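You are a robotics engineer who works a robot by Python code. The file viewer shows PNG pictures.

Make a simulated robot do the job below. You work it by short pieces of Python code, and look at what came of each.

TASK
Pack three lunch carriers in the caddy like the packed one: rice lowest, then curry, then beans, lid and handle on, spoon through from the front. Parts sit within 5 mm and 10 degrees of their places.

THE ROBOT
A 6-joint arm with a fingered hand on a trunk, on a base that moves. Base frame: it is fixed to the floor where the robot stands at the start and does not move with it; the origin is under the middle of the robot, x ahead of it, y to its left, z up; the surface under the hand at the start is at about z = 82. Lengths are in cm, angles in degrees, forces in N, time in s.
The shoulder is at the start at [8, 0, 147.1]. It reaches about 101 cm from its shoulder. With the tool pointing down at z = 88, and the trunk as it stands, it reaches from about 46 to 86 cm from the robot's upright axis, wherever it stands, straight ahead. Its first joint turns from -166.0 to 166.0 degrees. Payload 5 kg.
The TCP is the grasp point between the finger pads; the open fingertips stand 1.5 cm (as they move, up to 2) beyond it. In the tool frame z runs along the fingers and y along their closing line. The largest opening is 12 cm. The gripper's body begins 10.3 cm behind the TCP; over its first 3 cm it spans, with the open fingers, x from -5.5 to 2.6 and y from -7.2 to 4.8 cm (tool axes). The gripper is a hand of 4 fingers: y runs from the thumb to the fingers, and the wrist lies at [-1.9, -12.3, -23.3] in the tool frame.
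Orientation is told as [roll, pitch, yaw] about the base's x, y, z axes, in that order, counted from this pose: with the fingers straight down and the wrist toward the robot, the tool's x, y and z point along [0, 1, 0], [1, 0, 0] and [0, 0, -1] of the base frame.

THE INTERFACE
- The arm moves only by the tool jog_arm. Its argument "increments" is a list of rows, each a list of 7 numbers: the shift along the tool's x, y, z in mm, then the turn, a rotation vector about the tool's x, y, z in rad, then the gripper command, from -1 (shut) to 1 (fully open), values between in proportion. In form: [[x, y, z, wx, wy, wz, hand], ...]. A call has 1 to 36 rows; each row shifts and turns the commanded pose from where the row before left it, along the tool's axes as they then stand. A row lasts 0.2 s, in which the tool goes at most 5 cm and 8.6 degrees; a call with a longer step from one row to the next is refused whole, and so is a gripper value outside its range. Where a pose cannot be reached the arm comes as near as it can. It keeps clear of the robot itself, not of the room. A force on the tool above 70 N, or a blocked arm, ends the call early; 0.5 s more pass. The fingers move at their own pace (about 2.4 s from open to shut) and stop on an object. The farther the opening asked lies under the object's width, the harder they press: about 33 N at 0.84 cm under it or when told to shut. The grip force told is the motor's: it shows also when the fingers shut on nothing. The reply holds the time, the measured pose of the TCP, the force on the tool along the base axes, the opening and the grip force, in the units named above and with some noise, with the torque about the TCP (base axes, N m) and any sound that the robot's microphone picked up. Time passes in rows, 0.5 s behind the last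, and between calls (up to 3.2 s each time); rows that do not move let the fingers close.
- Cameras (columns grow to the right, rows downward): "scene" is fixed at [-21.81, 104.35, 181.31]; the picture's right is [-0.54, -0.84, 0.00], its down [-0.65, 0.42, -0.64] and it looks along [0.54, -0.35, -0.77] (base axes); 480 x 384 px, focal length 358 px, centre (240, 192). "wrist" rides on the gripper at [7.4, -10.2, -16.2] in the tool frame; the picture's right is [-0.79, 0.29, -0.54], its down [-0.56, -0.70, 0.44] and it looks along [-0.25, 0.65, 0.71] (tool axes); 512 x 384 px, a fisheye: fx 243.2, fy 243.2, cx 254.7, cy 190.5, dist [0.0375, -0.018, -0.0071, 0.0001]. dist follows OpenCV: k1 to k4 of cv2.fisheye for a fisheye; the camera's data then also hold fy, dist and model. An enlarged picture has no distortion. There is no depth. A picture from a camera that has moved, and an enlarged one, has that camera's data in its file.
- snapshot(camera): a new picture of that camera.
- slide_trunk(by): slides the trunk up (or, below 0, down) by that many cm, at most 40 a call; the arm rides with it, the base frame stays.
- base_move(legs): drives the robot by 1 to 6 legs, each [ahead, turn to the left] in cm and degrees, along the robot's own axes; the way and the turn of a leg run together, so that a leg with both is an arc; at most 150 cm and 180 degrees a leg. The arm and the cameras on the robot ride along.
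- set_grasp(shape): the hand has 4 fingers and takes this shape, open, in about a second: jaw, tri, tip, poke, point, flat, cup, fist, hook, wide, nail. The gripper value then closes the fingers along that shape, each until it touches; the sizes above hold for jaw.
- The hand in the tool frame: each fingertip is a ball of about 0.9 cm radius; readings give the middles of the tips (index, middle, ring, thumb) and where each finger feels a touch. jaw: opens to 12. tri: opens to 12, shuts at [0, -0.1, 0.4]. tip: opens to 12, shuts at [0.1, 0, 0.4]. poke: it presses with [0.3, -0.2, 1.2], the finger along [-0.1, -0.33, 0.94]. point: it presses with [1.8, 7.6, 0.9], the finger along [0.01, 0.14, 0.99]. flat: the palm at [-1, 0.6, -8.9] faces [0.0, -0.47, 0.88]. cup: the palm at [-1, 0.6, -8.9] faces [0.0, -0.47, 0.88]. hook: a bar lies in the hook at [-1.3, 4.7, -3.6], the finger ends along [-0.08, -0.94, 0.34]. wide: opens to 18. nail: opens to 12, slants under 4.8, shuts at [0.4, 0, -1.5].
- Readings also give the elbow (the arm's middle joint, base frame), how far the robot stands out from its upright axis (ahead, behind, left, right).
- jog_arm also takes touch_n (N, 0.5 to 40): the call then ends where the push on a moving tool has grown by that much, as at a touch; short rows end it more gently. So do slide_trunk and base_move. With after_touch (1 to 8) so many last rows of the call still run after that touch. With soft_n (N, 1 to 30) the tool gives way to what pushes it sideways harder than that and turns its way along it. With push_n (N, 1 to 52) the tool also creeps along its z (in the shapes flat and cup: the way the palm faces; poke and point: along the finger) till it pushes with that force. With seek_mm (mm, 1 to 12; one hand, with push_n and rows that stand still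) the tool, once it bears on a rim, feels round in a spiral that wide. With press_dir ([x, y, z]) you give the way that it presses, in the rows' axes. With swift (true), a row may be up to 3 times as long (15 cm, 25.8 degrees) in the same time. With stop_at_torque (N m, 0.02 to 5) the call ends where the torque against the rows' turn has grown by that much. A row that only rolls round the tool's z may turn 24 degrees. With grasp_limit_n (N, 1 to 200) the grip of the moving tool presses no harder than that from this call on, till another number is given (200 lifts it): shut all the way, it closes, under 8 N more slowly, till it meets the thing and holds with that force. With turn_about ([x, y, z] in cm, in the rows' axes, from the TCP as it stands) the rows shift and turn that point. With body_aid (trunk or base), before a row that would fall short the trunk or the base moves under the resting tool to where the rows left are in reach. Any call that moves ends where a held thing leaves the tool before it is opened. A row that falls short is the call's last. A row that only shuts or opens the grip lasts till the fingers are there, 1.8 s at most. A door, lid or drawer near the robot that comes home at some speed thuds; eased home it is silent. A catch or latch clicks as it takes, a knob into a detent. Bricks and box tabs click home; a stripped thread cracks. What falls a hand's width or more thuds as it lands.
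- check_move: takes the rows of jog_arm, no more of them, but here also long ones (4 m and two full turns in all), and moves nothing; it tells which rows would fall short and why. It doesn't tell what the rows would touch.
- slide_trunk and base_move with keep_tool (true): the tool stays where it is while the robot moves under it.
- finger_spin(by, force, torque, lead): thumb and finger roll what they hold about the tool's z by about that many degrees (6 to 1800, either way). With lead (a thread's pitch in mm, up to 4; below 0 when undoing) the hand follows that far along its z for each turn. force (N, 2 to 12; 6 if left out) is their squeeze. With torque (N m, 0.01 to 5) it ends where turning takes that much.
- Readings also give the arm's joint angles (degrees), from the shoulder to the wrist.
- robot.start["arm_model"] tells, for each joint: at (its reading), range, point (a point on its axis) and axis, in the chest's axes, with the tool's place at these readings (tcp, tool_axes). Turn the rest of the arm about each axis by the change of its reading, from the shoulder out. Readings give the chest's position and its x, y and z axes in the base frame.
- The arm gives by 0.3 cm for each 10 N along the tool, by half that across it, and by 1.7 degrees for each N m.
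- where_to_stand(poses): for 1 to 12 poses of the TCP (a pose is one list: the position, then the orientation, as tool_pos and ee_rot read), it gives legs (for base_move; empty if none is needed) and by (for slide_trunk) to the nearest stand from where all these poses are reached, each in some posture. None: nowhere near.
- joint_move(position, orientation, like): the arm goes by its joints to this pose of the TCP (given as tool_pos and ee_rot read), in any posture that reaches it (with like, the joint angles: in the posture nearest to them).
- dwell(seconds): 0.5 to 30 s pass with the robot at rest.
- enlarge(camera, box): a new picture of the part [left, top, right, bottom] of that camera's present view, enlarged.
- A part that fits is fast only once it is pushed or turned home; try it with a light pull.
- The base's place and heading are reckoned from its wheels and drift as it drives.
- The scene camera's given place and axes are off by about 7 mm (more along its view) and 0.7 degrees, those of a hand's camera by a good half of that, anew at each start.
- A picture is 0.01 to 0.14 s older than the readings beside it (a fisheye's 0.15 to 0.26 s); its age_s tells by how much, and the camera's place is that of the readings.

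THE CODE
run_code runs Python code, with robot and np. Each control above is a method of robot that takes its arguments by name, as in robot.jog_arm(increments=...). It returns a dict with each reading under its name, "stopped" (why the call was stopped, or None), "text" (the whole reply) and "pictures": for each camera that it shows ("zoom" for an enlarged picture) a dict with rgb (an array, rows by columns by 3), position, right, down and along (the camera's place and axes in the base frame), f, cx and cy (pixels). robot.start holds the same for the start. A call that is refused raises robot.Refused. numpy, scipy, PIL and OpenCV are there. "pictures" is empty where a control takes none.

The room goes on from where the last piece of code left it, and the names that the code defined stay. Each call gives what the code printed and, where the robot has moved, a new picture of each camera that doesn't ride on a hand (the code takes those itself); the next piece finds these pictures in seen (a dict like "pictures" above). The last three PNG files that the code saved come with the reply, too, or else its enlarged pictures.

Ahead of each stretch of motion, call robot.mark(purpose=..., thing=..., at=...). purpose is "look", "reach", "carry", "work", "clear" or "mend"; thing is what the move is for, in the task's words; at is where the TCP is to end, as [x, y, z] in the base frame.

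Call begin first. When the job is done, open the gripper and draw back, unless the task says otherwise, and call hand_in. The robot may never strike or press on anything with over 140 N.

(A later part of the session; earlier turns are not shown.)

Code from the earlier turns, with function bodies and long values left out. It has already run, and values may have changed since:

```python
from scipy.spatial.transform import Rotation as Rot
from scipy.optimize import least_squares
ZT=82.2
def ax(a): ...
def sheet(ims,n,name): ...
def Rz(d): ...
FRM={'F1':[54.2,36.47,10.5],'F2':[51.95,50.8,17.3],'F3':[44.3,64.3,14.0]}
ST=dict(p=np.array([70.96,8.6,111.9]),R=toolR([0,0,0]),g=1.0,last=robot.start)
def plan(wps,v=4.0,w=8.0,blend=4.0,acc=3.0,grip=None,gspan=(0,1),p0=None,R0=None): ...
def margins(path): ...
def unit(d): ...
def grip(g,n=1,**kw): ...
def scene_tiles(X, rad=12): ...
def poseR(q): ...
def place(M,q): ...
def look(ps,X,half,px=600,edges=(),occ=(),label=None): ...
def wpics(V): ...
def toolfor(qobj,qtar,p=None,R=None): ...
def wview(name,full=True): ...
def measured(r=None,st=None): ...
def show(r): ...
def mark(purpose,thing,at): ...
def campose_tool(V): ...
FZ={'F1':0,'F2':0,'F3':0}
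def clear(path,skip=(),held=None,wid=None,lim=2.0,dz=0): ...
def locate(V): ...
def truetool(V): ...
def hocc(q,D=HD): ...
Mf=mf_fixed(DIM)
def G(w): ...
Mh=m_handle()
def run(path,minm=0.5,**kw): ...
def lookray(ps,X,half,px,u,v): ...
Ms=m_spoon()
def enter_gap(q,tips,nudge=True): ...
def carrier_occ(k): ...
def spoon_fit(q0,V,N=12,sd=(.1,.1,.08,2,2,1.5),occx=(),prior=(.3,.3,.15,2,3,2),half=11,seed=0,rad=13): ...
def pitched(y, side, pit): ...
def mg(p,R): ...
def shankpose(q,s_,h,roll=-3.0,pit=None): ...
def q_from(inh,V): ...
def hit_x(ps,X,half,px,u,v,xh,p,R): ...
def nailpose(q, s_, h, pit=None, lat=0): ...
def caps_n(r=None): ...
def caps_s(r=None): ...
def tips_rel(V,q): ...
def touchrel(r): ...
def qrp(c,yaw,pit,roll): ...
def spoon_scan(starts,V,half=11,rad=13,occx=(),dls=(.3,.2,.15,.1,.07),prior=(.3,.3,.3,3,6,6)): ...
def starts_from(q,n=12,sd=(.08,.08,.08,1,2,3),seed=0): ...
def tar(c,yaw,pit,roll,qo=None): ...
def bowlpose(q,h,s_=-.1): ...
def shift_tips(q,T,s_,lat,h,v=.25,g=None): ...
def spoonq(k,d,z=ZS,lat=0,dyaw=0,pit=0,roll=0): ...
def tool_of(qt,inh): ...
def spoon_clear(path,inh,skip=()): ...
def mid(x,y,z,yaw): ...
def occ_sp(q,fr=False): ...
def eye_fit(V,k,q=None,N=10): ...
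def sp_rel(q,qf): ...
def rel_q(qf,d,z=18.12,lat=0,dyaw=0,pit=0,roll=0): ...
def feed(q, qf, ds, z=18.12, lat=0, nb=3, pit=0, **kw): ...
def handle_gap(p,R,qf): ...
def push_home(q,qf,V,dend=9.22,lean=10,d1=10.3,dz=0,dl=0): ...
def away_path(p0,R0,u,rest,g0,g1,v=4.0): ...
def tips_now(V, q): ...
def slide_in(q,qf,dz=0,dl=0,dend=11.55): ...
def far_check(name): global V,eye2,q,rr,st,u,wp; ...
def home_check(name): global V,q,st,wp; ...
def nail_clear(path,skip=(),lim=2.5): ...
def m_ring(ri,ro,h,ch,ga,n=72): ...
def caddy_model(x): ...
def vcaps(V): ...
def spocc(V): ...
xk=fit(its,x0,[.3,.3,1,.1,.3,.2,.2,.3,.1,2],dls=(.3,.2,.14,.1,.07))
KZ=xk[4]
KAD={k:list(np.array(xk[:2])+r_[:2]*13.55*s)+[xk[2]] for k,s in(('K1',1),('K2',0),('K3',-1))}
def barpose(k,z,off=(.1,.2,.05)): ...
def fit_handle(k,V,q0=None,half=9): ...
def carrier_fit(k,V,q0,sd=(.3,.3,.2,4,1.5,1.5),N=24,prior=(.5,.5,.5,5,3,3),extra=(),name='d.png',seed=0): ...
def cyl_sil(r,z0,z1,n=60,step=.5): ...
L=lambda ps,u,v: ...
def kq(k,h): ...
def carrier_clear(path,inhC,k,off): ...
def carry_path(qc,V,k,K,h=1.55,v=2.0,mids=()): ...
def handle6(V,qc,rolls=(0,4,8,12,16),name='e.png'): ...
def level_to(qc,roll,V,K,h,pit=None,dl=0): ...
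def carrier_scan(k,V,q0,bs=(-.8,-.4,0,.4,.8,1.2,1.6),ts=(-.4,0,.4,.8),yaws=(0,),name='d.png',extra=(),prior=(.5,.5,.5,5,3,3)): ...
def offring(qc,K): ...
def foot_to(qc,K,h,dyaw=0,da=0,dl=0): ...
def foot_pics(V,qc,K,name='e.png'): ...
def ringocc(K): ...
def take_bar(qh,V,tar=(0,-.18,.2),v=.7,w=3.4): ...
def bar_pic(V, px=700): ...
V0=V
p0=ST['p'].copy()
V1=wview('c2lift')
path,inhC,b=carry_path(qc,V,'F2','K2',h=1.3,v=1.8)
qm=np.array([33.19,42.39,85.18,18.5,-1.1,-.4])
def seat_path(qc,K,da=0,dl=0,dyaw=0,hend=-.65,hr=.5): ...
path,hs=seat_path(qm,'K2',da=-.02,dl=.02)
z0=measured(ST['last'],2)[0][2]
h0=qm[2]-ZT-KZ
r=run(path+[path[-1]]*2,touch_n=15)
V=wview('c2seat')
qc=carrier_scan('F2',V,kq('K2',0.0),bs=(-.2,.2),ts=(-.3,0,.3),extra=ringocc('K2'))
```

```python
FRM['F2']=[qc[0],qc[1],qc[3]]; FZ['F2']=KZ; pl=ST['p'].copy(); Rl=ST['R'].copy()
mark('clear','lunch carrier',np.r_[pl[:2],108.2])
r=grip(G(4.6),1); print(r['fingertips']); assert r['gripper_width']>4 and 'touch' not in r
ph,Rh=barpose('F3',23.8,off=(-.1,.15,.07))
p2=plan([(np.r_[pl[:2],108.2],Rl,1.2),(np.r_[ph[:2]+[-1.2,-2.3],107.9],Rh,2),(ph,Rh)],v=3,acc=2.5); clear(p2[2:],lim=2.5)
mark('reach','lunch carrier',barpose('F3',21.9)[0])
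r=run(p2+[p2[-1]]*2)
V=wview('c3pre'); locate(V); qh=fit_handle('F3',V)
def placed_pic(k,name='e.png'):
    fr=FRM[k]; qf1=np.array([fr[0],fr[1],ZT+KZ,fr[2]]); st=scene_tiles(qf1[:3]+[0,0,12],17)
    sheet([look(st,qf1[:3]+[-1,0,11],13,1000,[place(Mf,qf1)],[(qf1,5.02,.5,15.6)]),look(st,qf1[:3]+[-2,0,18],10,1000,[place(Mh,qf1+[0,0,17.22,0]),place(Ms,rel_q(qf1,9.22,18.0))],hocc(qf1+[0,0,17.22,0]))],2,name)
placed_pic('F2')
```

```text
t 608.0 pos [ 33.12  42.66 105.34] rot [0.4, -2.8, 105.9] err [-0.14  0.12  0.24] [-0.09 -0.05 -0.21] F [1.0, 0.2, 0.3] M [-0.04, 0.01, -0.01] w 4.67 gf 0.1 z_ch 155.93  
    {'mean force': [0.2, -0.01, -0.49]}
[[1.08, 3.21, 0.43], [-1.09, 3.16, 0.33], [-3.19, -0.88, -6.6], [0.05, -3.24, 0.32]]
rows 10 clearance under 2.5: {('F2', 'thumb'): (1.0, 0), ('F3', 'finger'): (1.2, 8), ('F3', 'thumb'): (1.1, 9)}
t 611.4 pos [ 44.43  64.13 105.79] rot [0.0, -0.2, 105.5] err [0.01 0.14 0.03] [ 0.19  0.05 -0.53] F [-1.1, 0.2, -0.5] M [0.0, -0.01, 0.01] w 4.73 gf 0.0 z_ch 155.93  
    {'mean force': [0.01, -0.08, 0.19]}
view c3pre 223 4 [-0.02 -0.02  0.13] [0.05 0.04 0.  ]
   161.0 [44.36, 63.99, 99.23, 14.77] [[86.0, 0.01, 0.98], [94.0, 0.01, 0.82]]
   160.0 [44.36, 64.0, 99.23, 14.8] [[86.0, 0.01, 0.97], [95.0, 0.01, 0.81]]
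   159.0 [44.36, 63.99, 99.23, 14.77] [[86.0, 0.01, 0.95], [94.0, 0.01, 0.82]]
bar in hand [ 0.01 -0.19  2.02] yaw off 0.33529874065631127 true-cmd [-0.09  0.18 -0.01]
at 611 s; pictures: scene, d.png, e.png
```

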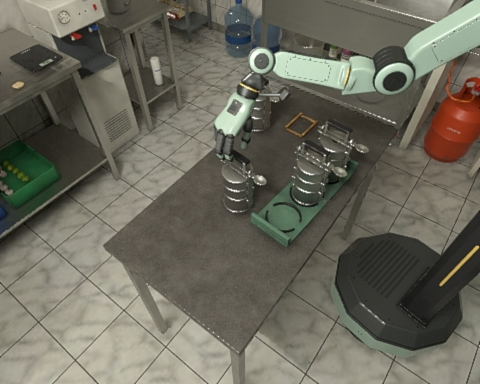

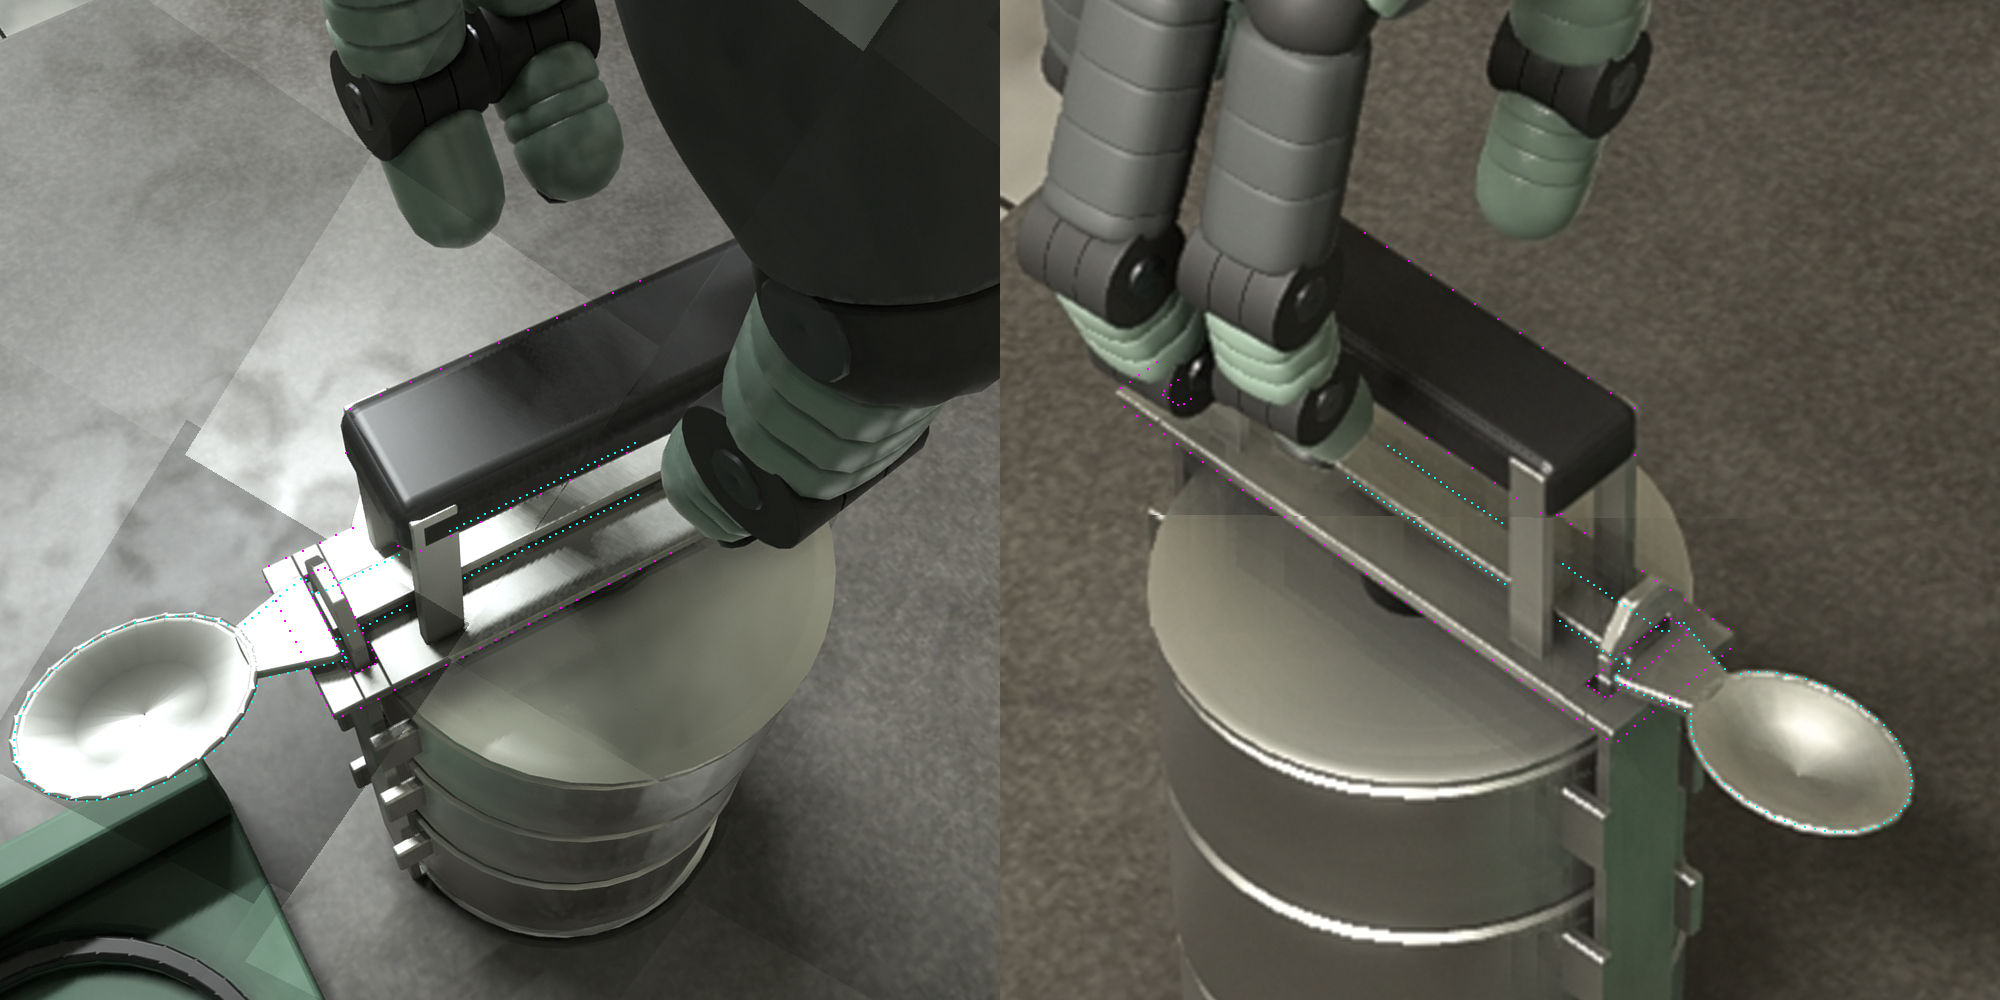

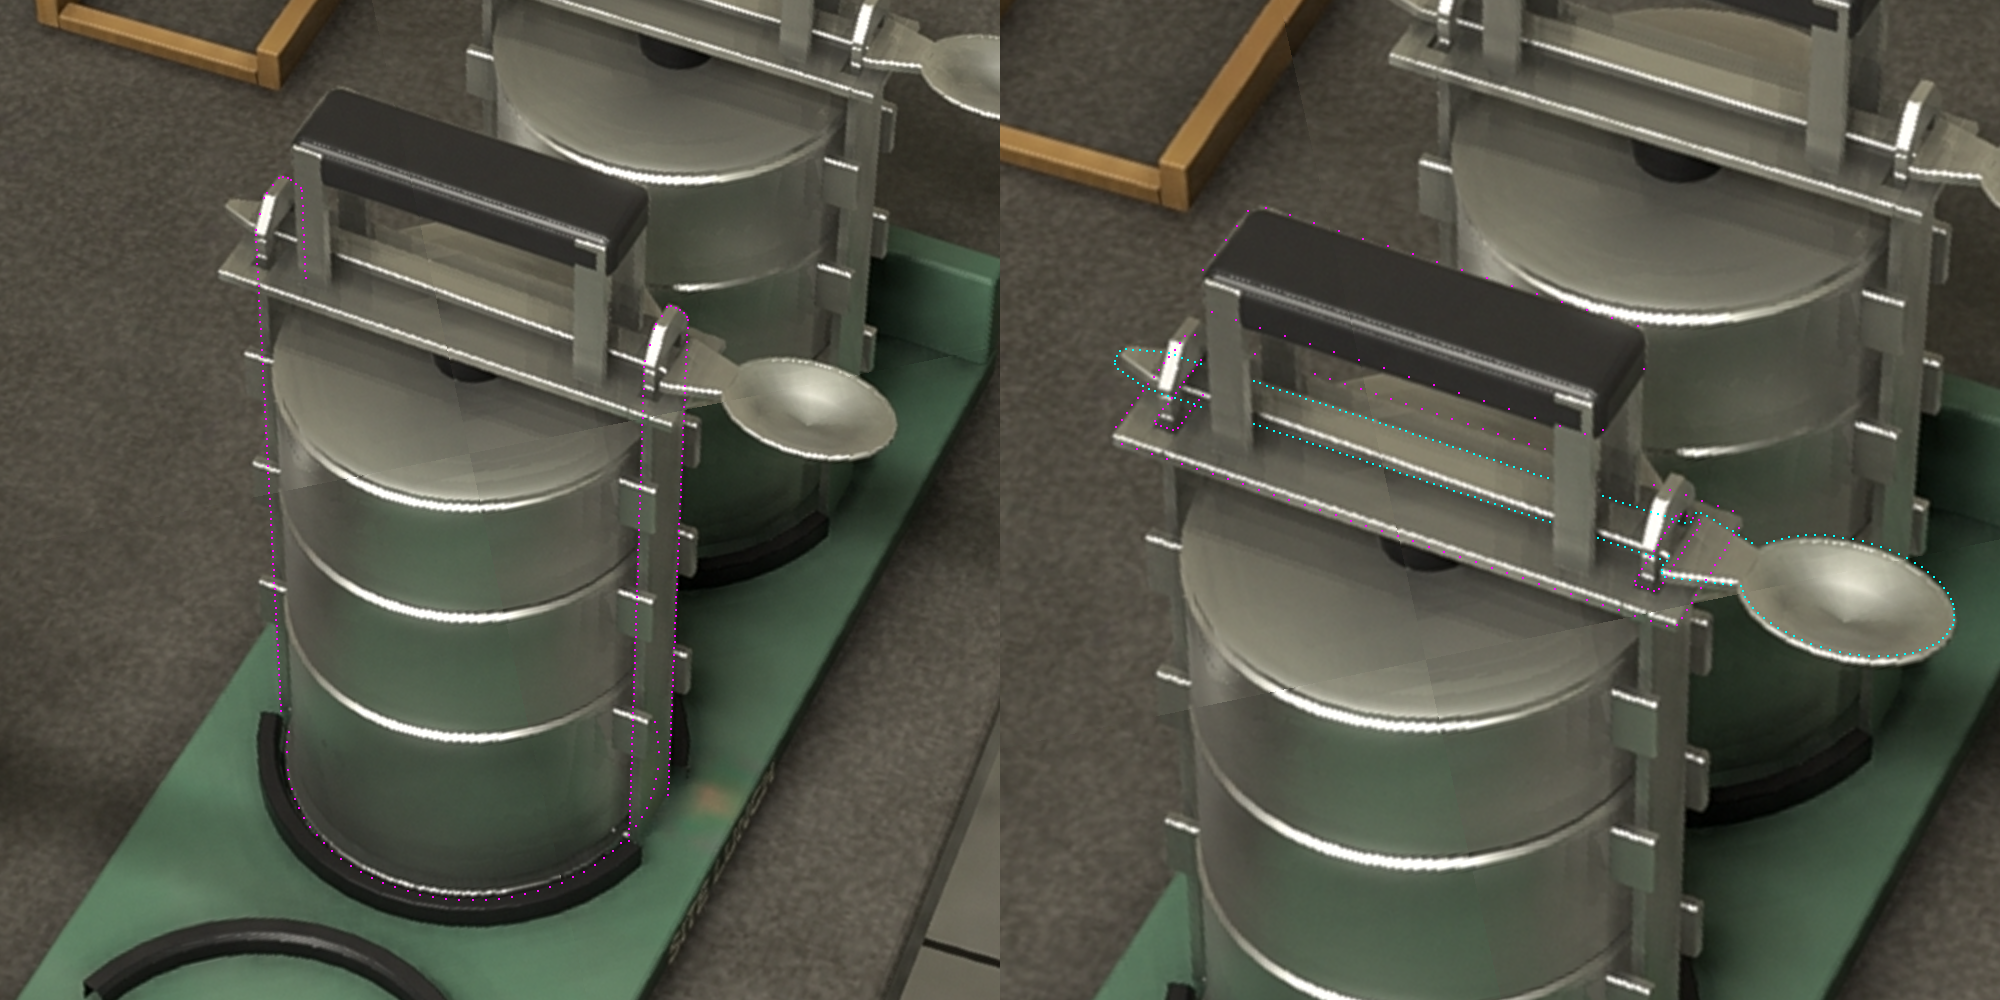

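```python
b=take_bar(qh,V,tar=(0,-.1,.22))
dz=np.clip(.2-b[2],-.2,.2); assert abs(b[1]+.1)<.3 and abs(.2-b[2])<.3
p1=ST['p']+[0,0,dz if abs(dz)>.08 else 0]
r=run([(p1,ST['R'],G(2.9))]+[(p1,ST['R'],-1)]*3,grasp_limit_n=28); print(r['fingertips'])
V=wview('c3grip'); locate(V); qh2=fit_handle('F3',V,qh)
```

```text
t 613.0 pos [ 44.37  63.92 103.86] rot [0.0, -0.2, 105.5] err [-0.05  0.01 -0.09] [ 0.3   0.08 -0.19] F [-0.8, 0.7, -0.1] M [0.0, -0.01, 0.01] w 3.29 gf 0.0 z_ch 155.93  
bar in hand [-0.09  0.01  0.09] [[1.16, 2.61, 0.49], [-1.13, 2.62, 0.42], [-3.33, -0.83, -6.68], [-0.04, -2.73, 0.43]]
t 614.5 pos [ 44.37  63.86 103.98] rot [0.0, -0.1, 105.5] err [-0.05 -0.05 -0.08] [ 0.2   0.05 -0.19] F [-0.4, -0.1, -0.1] M [0.01, 0.0, -0.01] w 2.12 gf 28.1 z_ch 155.92  
    {'mean force': [0.04, -0.06, -0.11], 'touch': [[1.1, 1.34, 0.35], [-1.09, 1.27, 0.38], None, [0.01, -1.28, 0.23]]}
[[1.09, 1.87, 0.34], [-1.16, 1.9, 0.41], [-3.25, -0.8, -7.13], [-0.03, -1.91, 0.3]]
view c3grip 211 5 [-0.11  0.1   0.08] [-0.03 -0.01 -0.  ]
   130.0 [44.38, 63.92, 99.27, 13.88] [[84.0, 0.02, 0.81], [90.0, 0.02, 0.69]]
   127.0 [44.38, 64.01, 99.23, 14.79] [[78.0, 0.01, 0.92], [89.0, 0.03, 0.62]]
   125.0 [44.38, 64.01, 99.23, 14.84] [[78.0, 0.01, 0.91], [86.0, 0.03, 0.63]]
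bar in hand [-0.01 -0.17  0.14] yaw off 1.25405245952739 true-cmd [-0.1   0.17 -0.16]
at 615 s; pictures: scene, d.png
```

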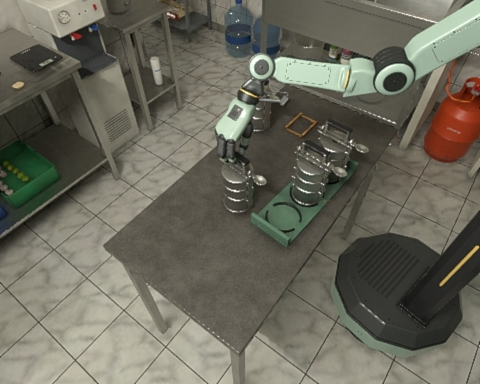

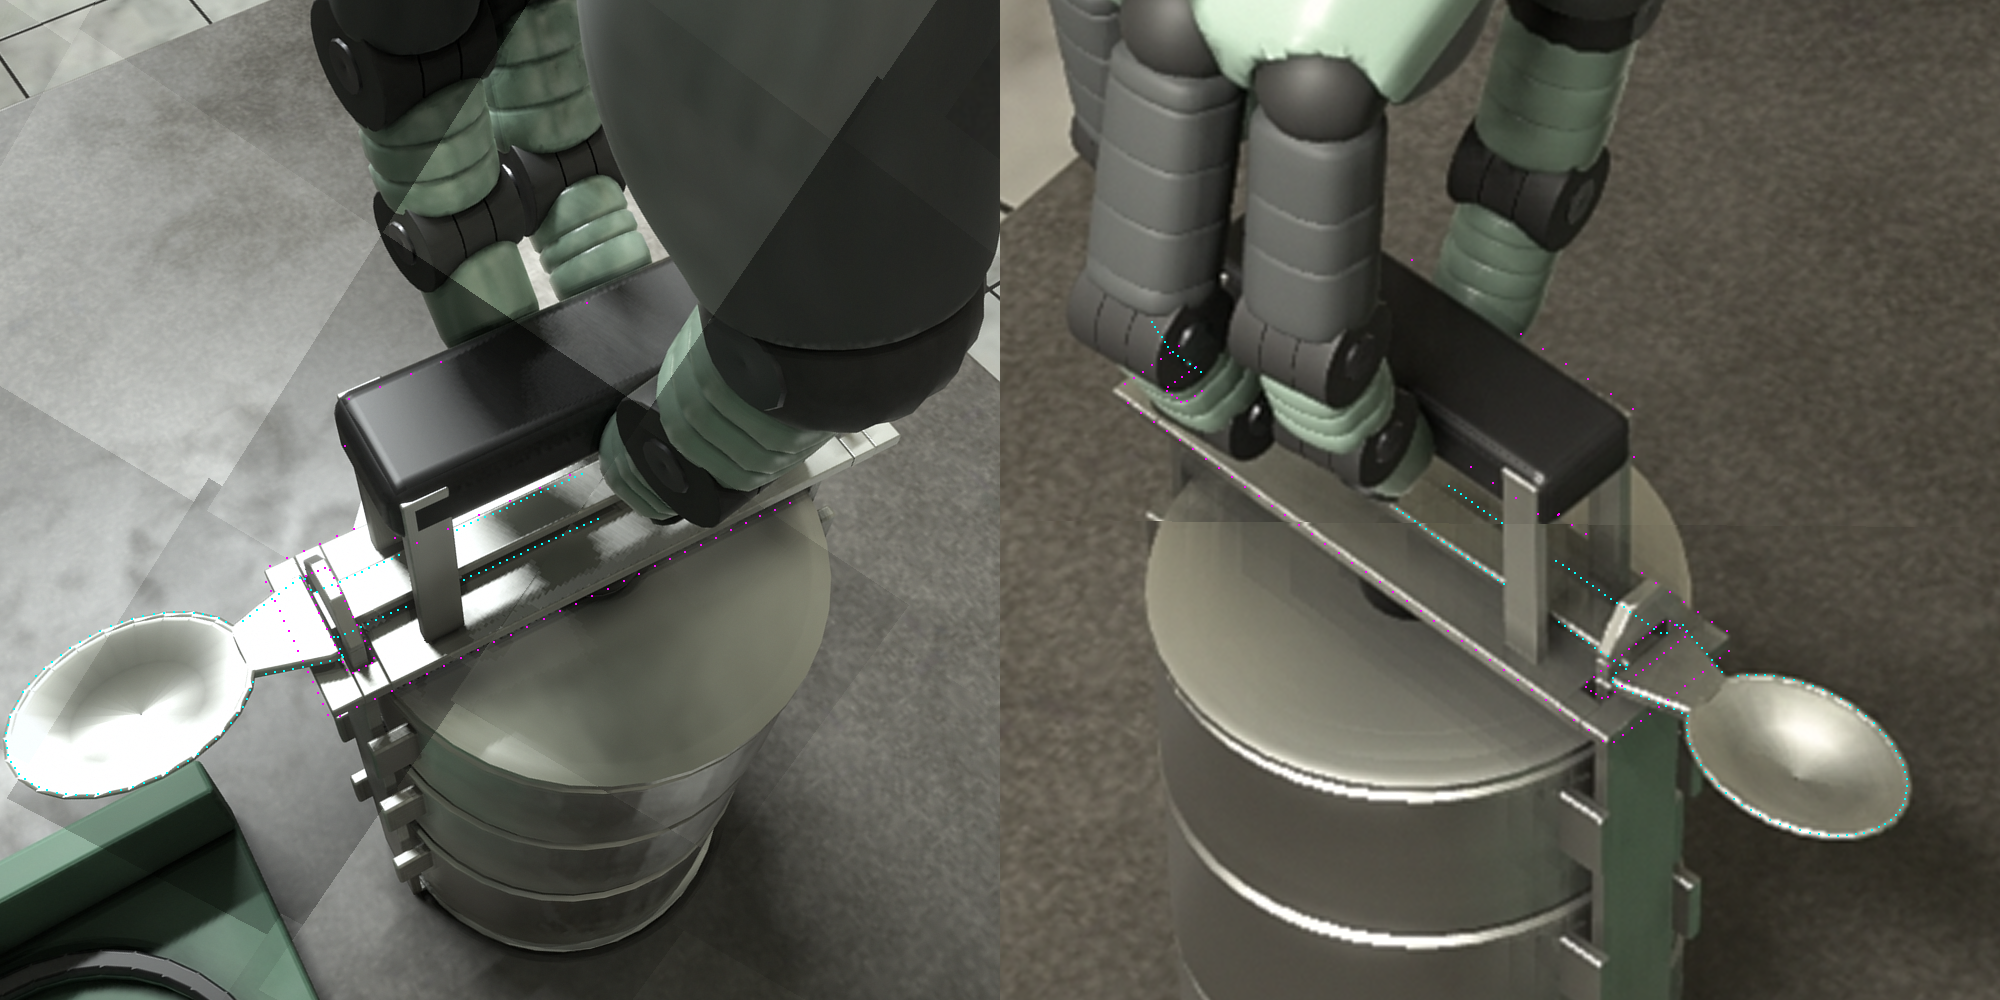

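```python
p,R=truetool(V); qc=np.array([44.38,63.94,ZT-.45,14.9,0,0])   # 0.45 of slack in the handle
inhC=(R.T@(qc[:3]-p),R.T@poseR(qc)); u_,r_=ax(xk[2]); K3=np.array(KAD['K3'][:2]); zt=ZT+KZ+1.9
def T3(xy,z,yaw,roll):
    # pose of the hand with the handle rolled about the spoon's line
    qs=np.r_[qc[:3]+[0,0,18.2],qc[3],0,0]; return toolfor(qs,qrp(np.r_[xy,z+18.2],yaw,0,roll))
wps=[T3(qc[:2],zt+.2,15.3,1.5)+(2,),T3(K3+u_[:2]*14.3+r_[:2]*.2,zt,xk[2],2.5)+(2,),T3(K3+u_[:2]*2.5+r_[:2]*.1,zt,xk[2],2.5)+(1.5,),T3(K3,ZT+KZ+1.3,xk[2],2.5)]
path=plan(wps,v=1.8,w=3,acc=6); print(np.round(margins(path)[0]))
inh0=(inhC[0],inhC[1]); flat=[]
for pp,RR,gg in path:   # the frame hangs plumb under the spoon
    s_=pp+RR@R.T@(qc[:3]+[0,0,18.2]-p); Rf=Rz(xk[2]-qc[3])@R; flat.append((s_-[0,0,18.2]-Rf@inhC[0],Rf,gg))
b=carrier_clear(flat[3:],inhC,'F3',p-ST['p']); clear(path,skip=('F3',),lim=3)
assert b['walls'][0]>1.1 and min(a[0] for a in b.values())>.3
mark('carry','lunch carrier',np.r_[K3,ZT+KZ+22])
V0=V; r=run(path+[path[-1]]*3); print(r['fingertips'])
wview('x'); V=wview('c3hover'); locate(V)
p,R=truetool(V); s_=p+R@np.array([-.05,-.15,4.2])
qc=carrier_scan('F3',V,np.r_[s_-[0,0,18.2],xk[2],0,0],bs=(-.8,-.4,0,.4,.8),ts=(-.15,.15)); offring(qc,'K3'); foot_pics(V,qc,'K3')
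```

```text
[34. 35. 36. 38. 36. 34. 32. 30. 29. 28. 28. 27. 27. 27. 26. 27. 27. 27. 27.]
carrier clearance {'walls': (1.4, 15), 'floor': (1.3, 15), 'rings': (0.5, 15), 'F2': (3.2, 13)}
rows 19 clearance under 3.0: {}
t 619.7 pos [ 29.29  55.64 107.18] rot [-0.1, -2.3, 107.1] err [-0.09  0.07  0.02] [-0.06 -0.11 -0.28] F [0.1, -0.4, -11.0] M [0.0, -0.02, 0.01] w 2.02 gf 27.7 z_ch 155.87  
    {'mean force': [0.06, -0.01, -11.01], 'touch': [[1.11, 1.32, 0.47], [-1.21, 1.32, 0.4], None, [-0.02, -1.24, 0.3]]}
[[1.09, 1.87, 0.34], [-1.16, 1.9, 0.41], [-3.32, -0.42, -7.83], [-0.03, -1.91, 0.3]]
view c3hover 136 14 [-0.08 -0.02  0.08] [ 0.07  0.16 -0.03]
   515.0 [29.95, 55.37, 84.64, 15.99, -1.67, -2.36] [[249.0, 0.02, 0.71], [359.0, 0.02, 0.7]]
   475.0 [29.57, 55.58, 84.82, 17.25, -0.8, -1.23] [[261.0, 0.02, 0.77], [269.0, 0.02, 0.65]]
   465.5 [29.36, 55.8, 84.52, 16.68, 0.02, -0.24] [[237.0, 0.02, 0.73], [321.0, 0.02, 0.64]]
   465.5 [29.39, 55.85, 84.8, 16.55, 0.12, -0.57] [[244.0, 0.01, 0.75], [327.0, 0.03, 0.58]]
base [29.95 55.37  2.62] yaw 15.99 pitch 1.81 roll -2.25 | spoon point in hand [ 0.01 -0.02  4.25]
off ring (along,left,up) [ 0.52 -0.58  1.25] yaw -0.59
at 620 s; pictures: scene, d.png, e.png
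```

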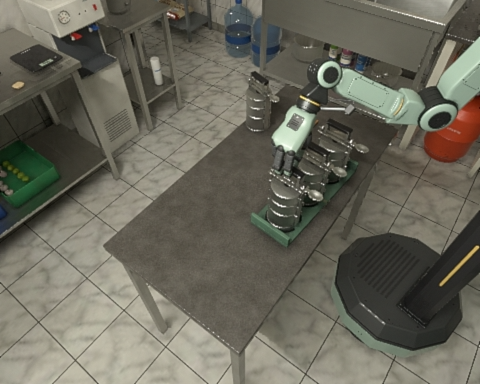

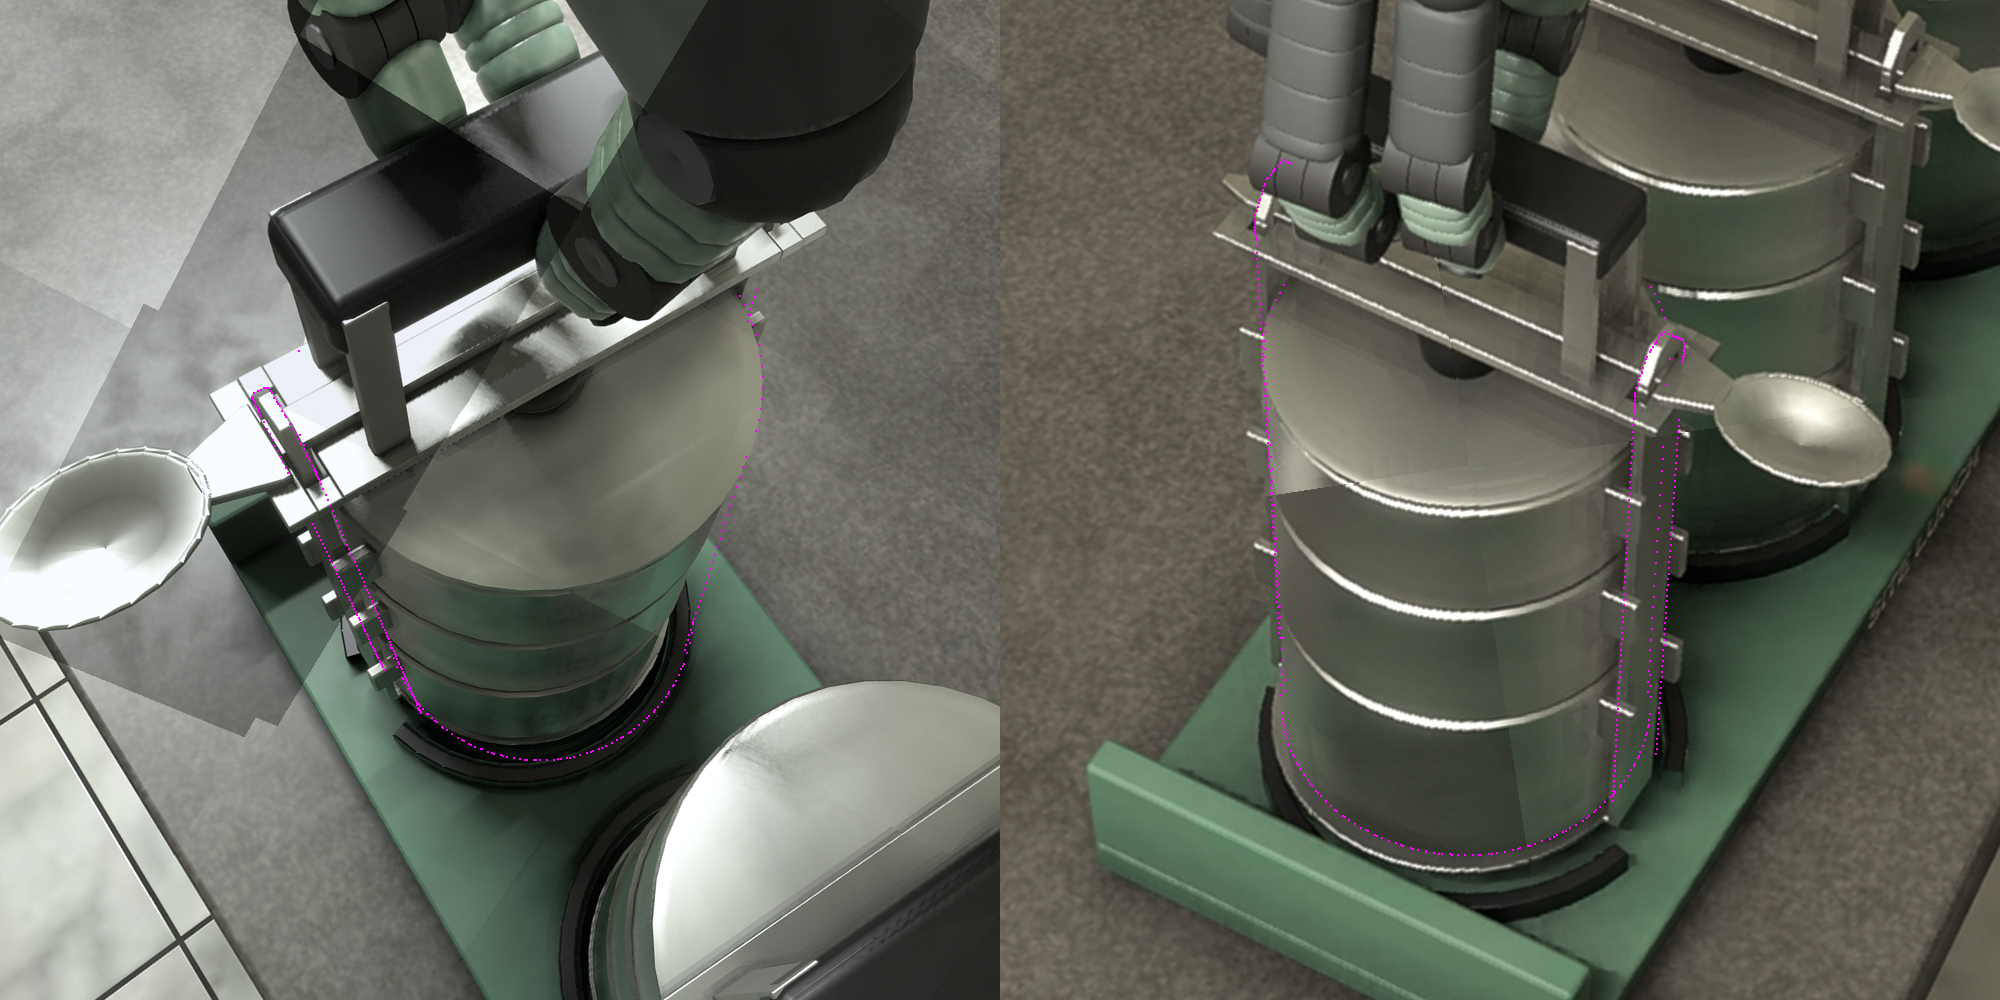

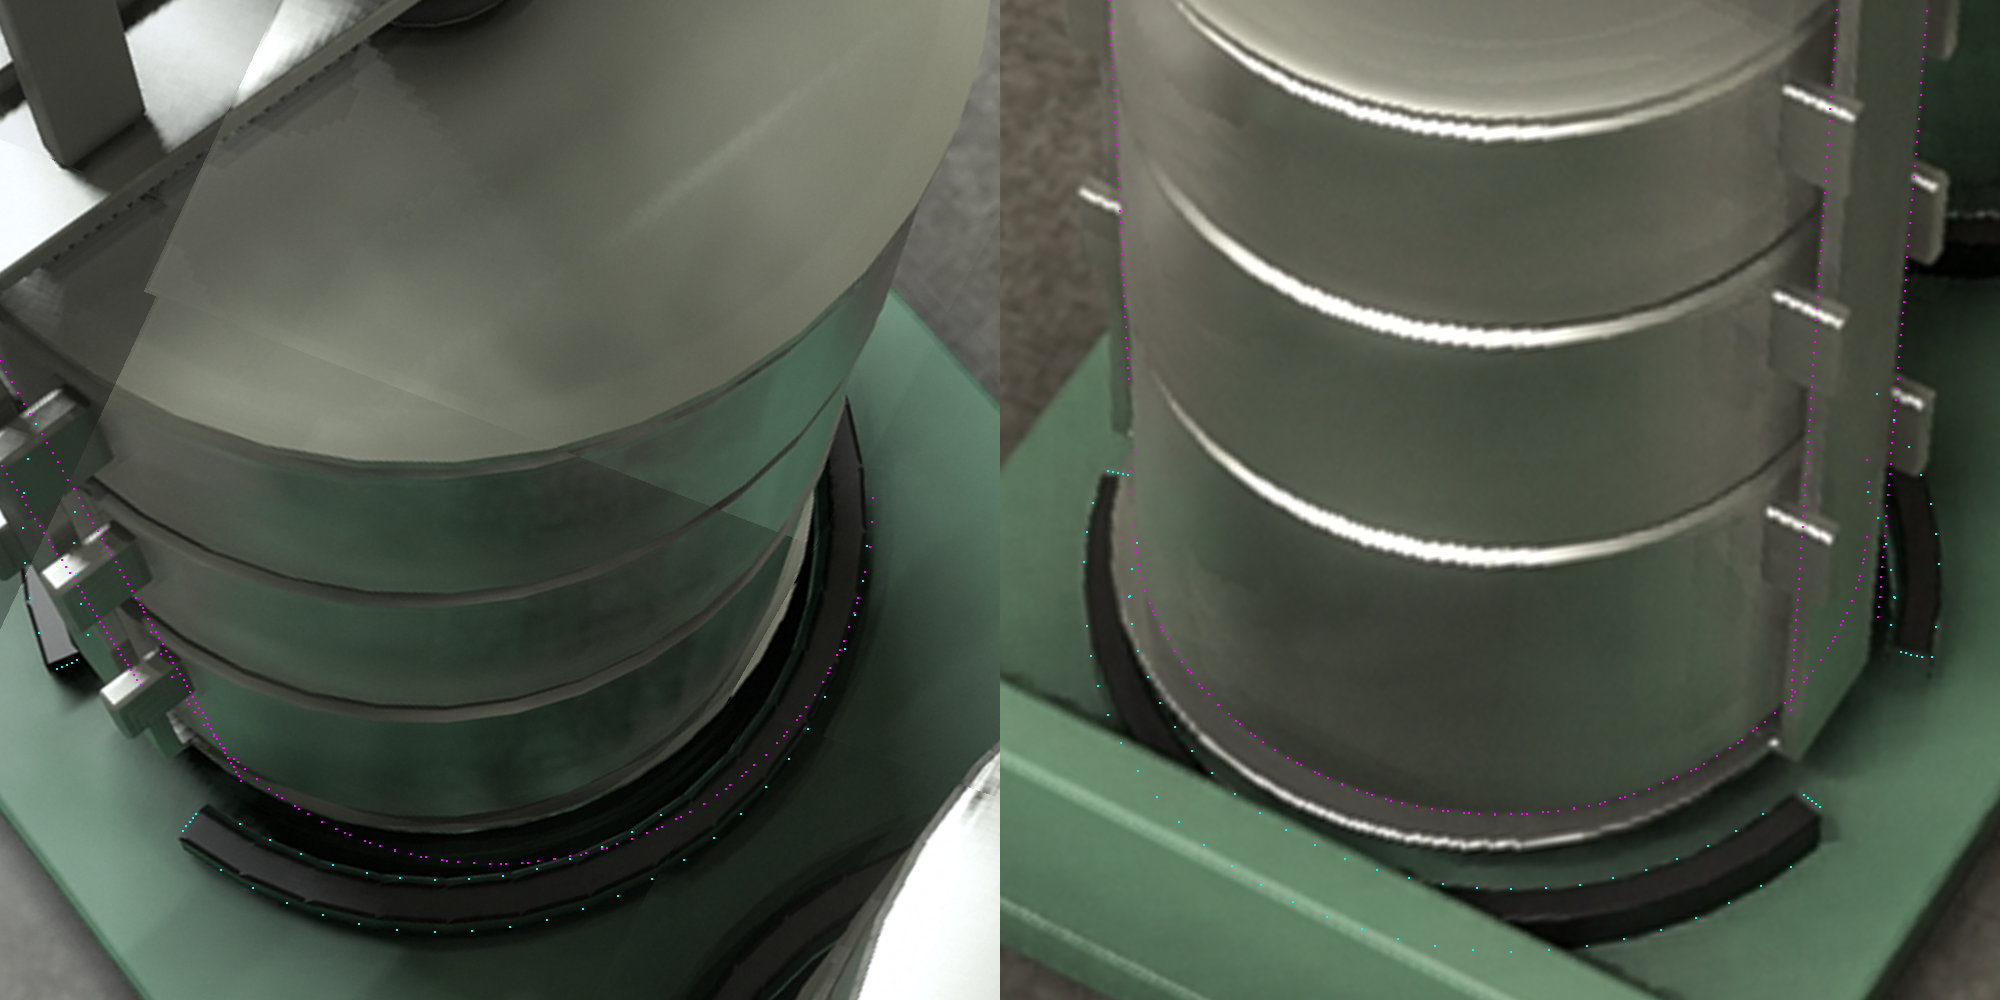

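```python
wp=wpics(V); st=scene_tiles(qc[:3],9); X0=qc[:3].copy()
rays=[lookray(wp,X0,7,1000,*a) for a in((430,833),(600,797),(740,697),(800,583),(300,806))]+[lookray(st,X0,7,1000,*a) for a in((490,853),(300,817),(168,690),(700,806),(113,560))]
def res_(c): return [np.linalg.norm((o+d*(c[2]-o[2])/d[2]-c)[:2])-5.16 for o,d in rays]
s=least_squares(res_,[29.3,56,84.7]); print(s.x,np.round(s.fun,2)); top_=qc[:3]+poseR(qc)@[0,0,18.2]; z=unit(top_-s.x)
q1=np.r_[s.x,16.6,-np.degrees(z[1]),np.degrees(z[0])]; offring(q1,'K3')
u_,r_=ax(xk[2]); wall3=[(np.r_[KAD['K2'][:2],ZT+z_]-r_*20.7-u_*7,np.r_[KAD['K2'][:2],ZT+z_]-r_*20.7+u_*7,.75) for z_ in(3,4,5)]
qc=carrier_scan('F3',V,q1,bs=(-.15,0,.15),ts=(-.1,.1),extra=wall3,prior=(.2,.2,.2,2,1,1)); offring(qc,'K3'); foot_pics(V,qc,'K3')
```

```text
[29.42 56.05 84.64] [ 0.01 -0.04  0.03  0.01  0.02 -0.04  0.06 -0.11  0.05  0.1 ]
off ring (along,left,up) [0.22 0.22 1.26] yaw 0.02
   505.0 [29.38, 56.16, 84.9, 16.17, 1.13, -0.55] [[238.0, 0.02, 0.7], [344.0, 0.02, 0.74]]
   504.5 [29.43, 56.1, 84.82, 16.19, 0.87, -0.73] [[241.0, 0.02, 0.68], [348.0, 0.02, 0.74]]
   504.0 [29.45, 56.1, 84.8, 16.26, 0.91, -0.76] [[245.0, 0.02, 0.69], [343.0, 0.02, 0.73]]
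   501.5 [29.46, 56.1, 84.78, 16.39, 0.95, -0.75] [[245.0, 0.02, 0.67], [343.0, 0.02, 0.75]]
base [29.38 56.16  2.87] yaw 16.17 pitch 0.84 roll 0.93 | spoon point in hand [ 0.03 -0.1   3.97]
off ring (along,left,up) [0.21 0.34 1.51] yaw -0.42
at 620 s; pictures: d.png, e.png
```

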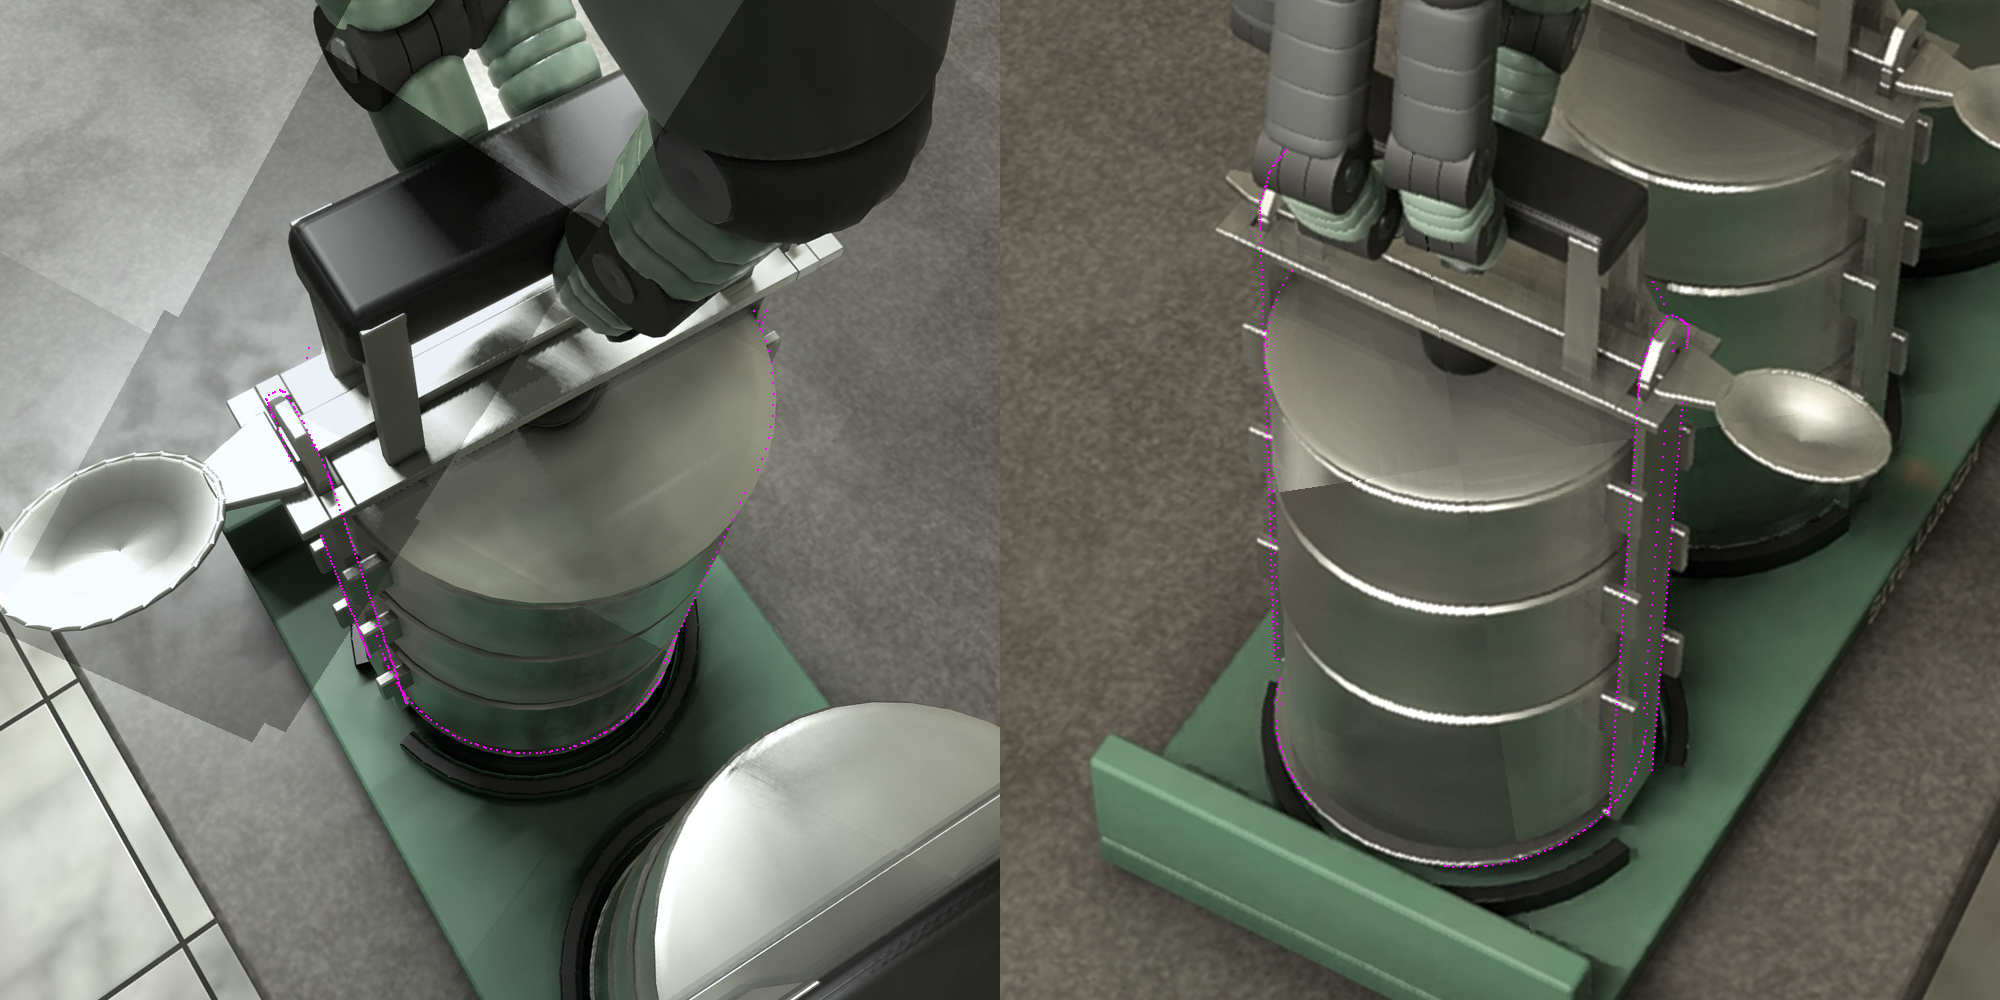

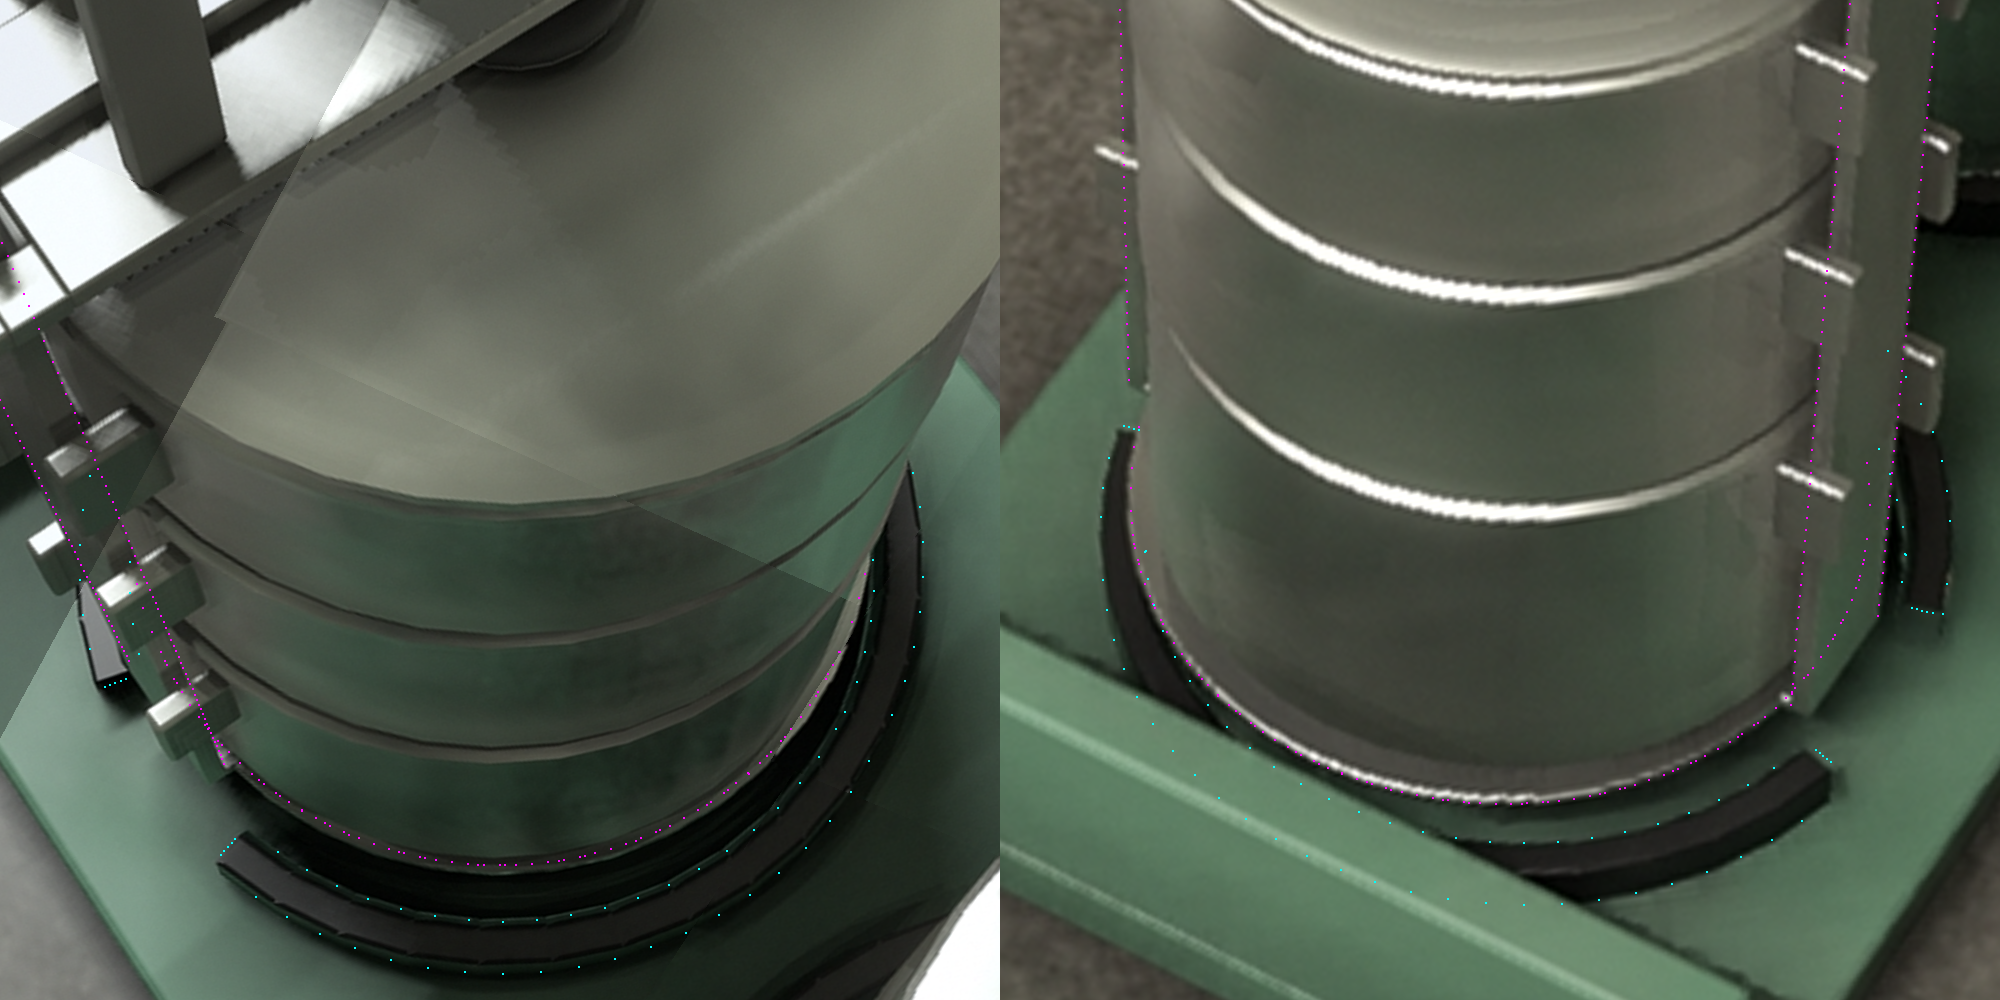

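```python
qm=qrp(np.array([29.42,56.05,84.66]),16.2,.7,.7); offring(qm,'K3')
path,hs=seat_path(qm,'K3'); print(np.round(hs,2),np.round(margins(path)[0]))
z0=measured(ST['last'],2)[0][2]; h0=qm[2]-ZT-KZ
mark('carry','lunch carrier',path[-1][0])
r=run(path+[path[-1]]*2,touch_n=15); print('foot height by arm',h0+measured(r,2)[0][2]-z0)
V=wview('c3seat'); locate(V)
qc=carrier_scan('F3',V,kq('K3',0.0),bs=(-.2,.2),ts=(-.3,0,.3),extra=ringocc('K3')+wall3); offring(qc,'K3'); foot_pics(V,qc,'K3')
```

```text
off ring (along,left,up) [0.21 0.22 1.27] yaw -0.38
[ 1.19  1.05  0.87  0.69  0.51  0.33  0.15 -0.03 -0.21 -0.39 -0.57 -0.65] [27. 27. 27. 27. 27. 28. 28. 28. 28. 28. 28. 28.]
t 623.2 pos [ 29.45  55.67 105.64] rot [0.7, -2.1, 107.7] err [0.02 0.03 0.39] [ 0.38  0.12 -0.02] F [0.7, 0.2, -0.7] M [-0.01, 0.02, 0.03] w 2.06 gf 28.3 z_ch 156.02  
    {'mean force': [-0.66, 0.06, -0.89], 'touch': [[0.98, 1.26, 0.35], [-1.18, 1.24, 0.42], None, [0.01, -1.15, 0.32]]}
foot height by arm -0.2693935540984853
view c3seat 70 10 [0.08 0.09 0.01] [0.02 0.12 0.06]
   457.0 [29.34, 55.9, 83.45, 16.81, 0.02, 0.01] [[201.0, 0.01, 0.82], [271.0, 0.01, 0.78]]
   435.5 [29.23, 55.97, 83.34, 15.78, 0.67, 0.52] [[220.0, 0.02, 0.75], [260.0, 0.02, 0.72]]
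   404.5 [29.03, 55.92, 83.62, 18.06, -0.31, -0.18] [[206.0, 0.02, 0.73], [253.0, 0.02, 0.7]]
   372.5 [29.29, 55.93, 83.07, 16.18, 0.88, 0.74] [[186.0, 0.02, 0.65], [254.0, 0.02, 0.75]]
base [29.34 55.9   1.42] yaw 16.81 pitch -0.00 roll 0.02 | spoon point in hand [-0.09 -0.03  3.84]
off ring (along,left,up) [0.1  0.1  0.06] yaw 0.23
at 623 s; pictures: scene, d.png, e.png
```

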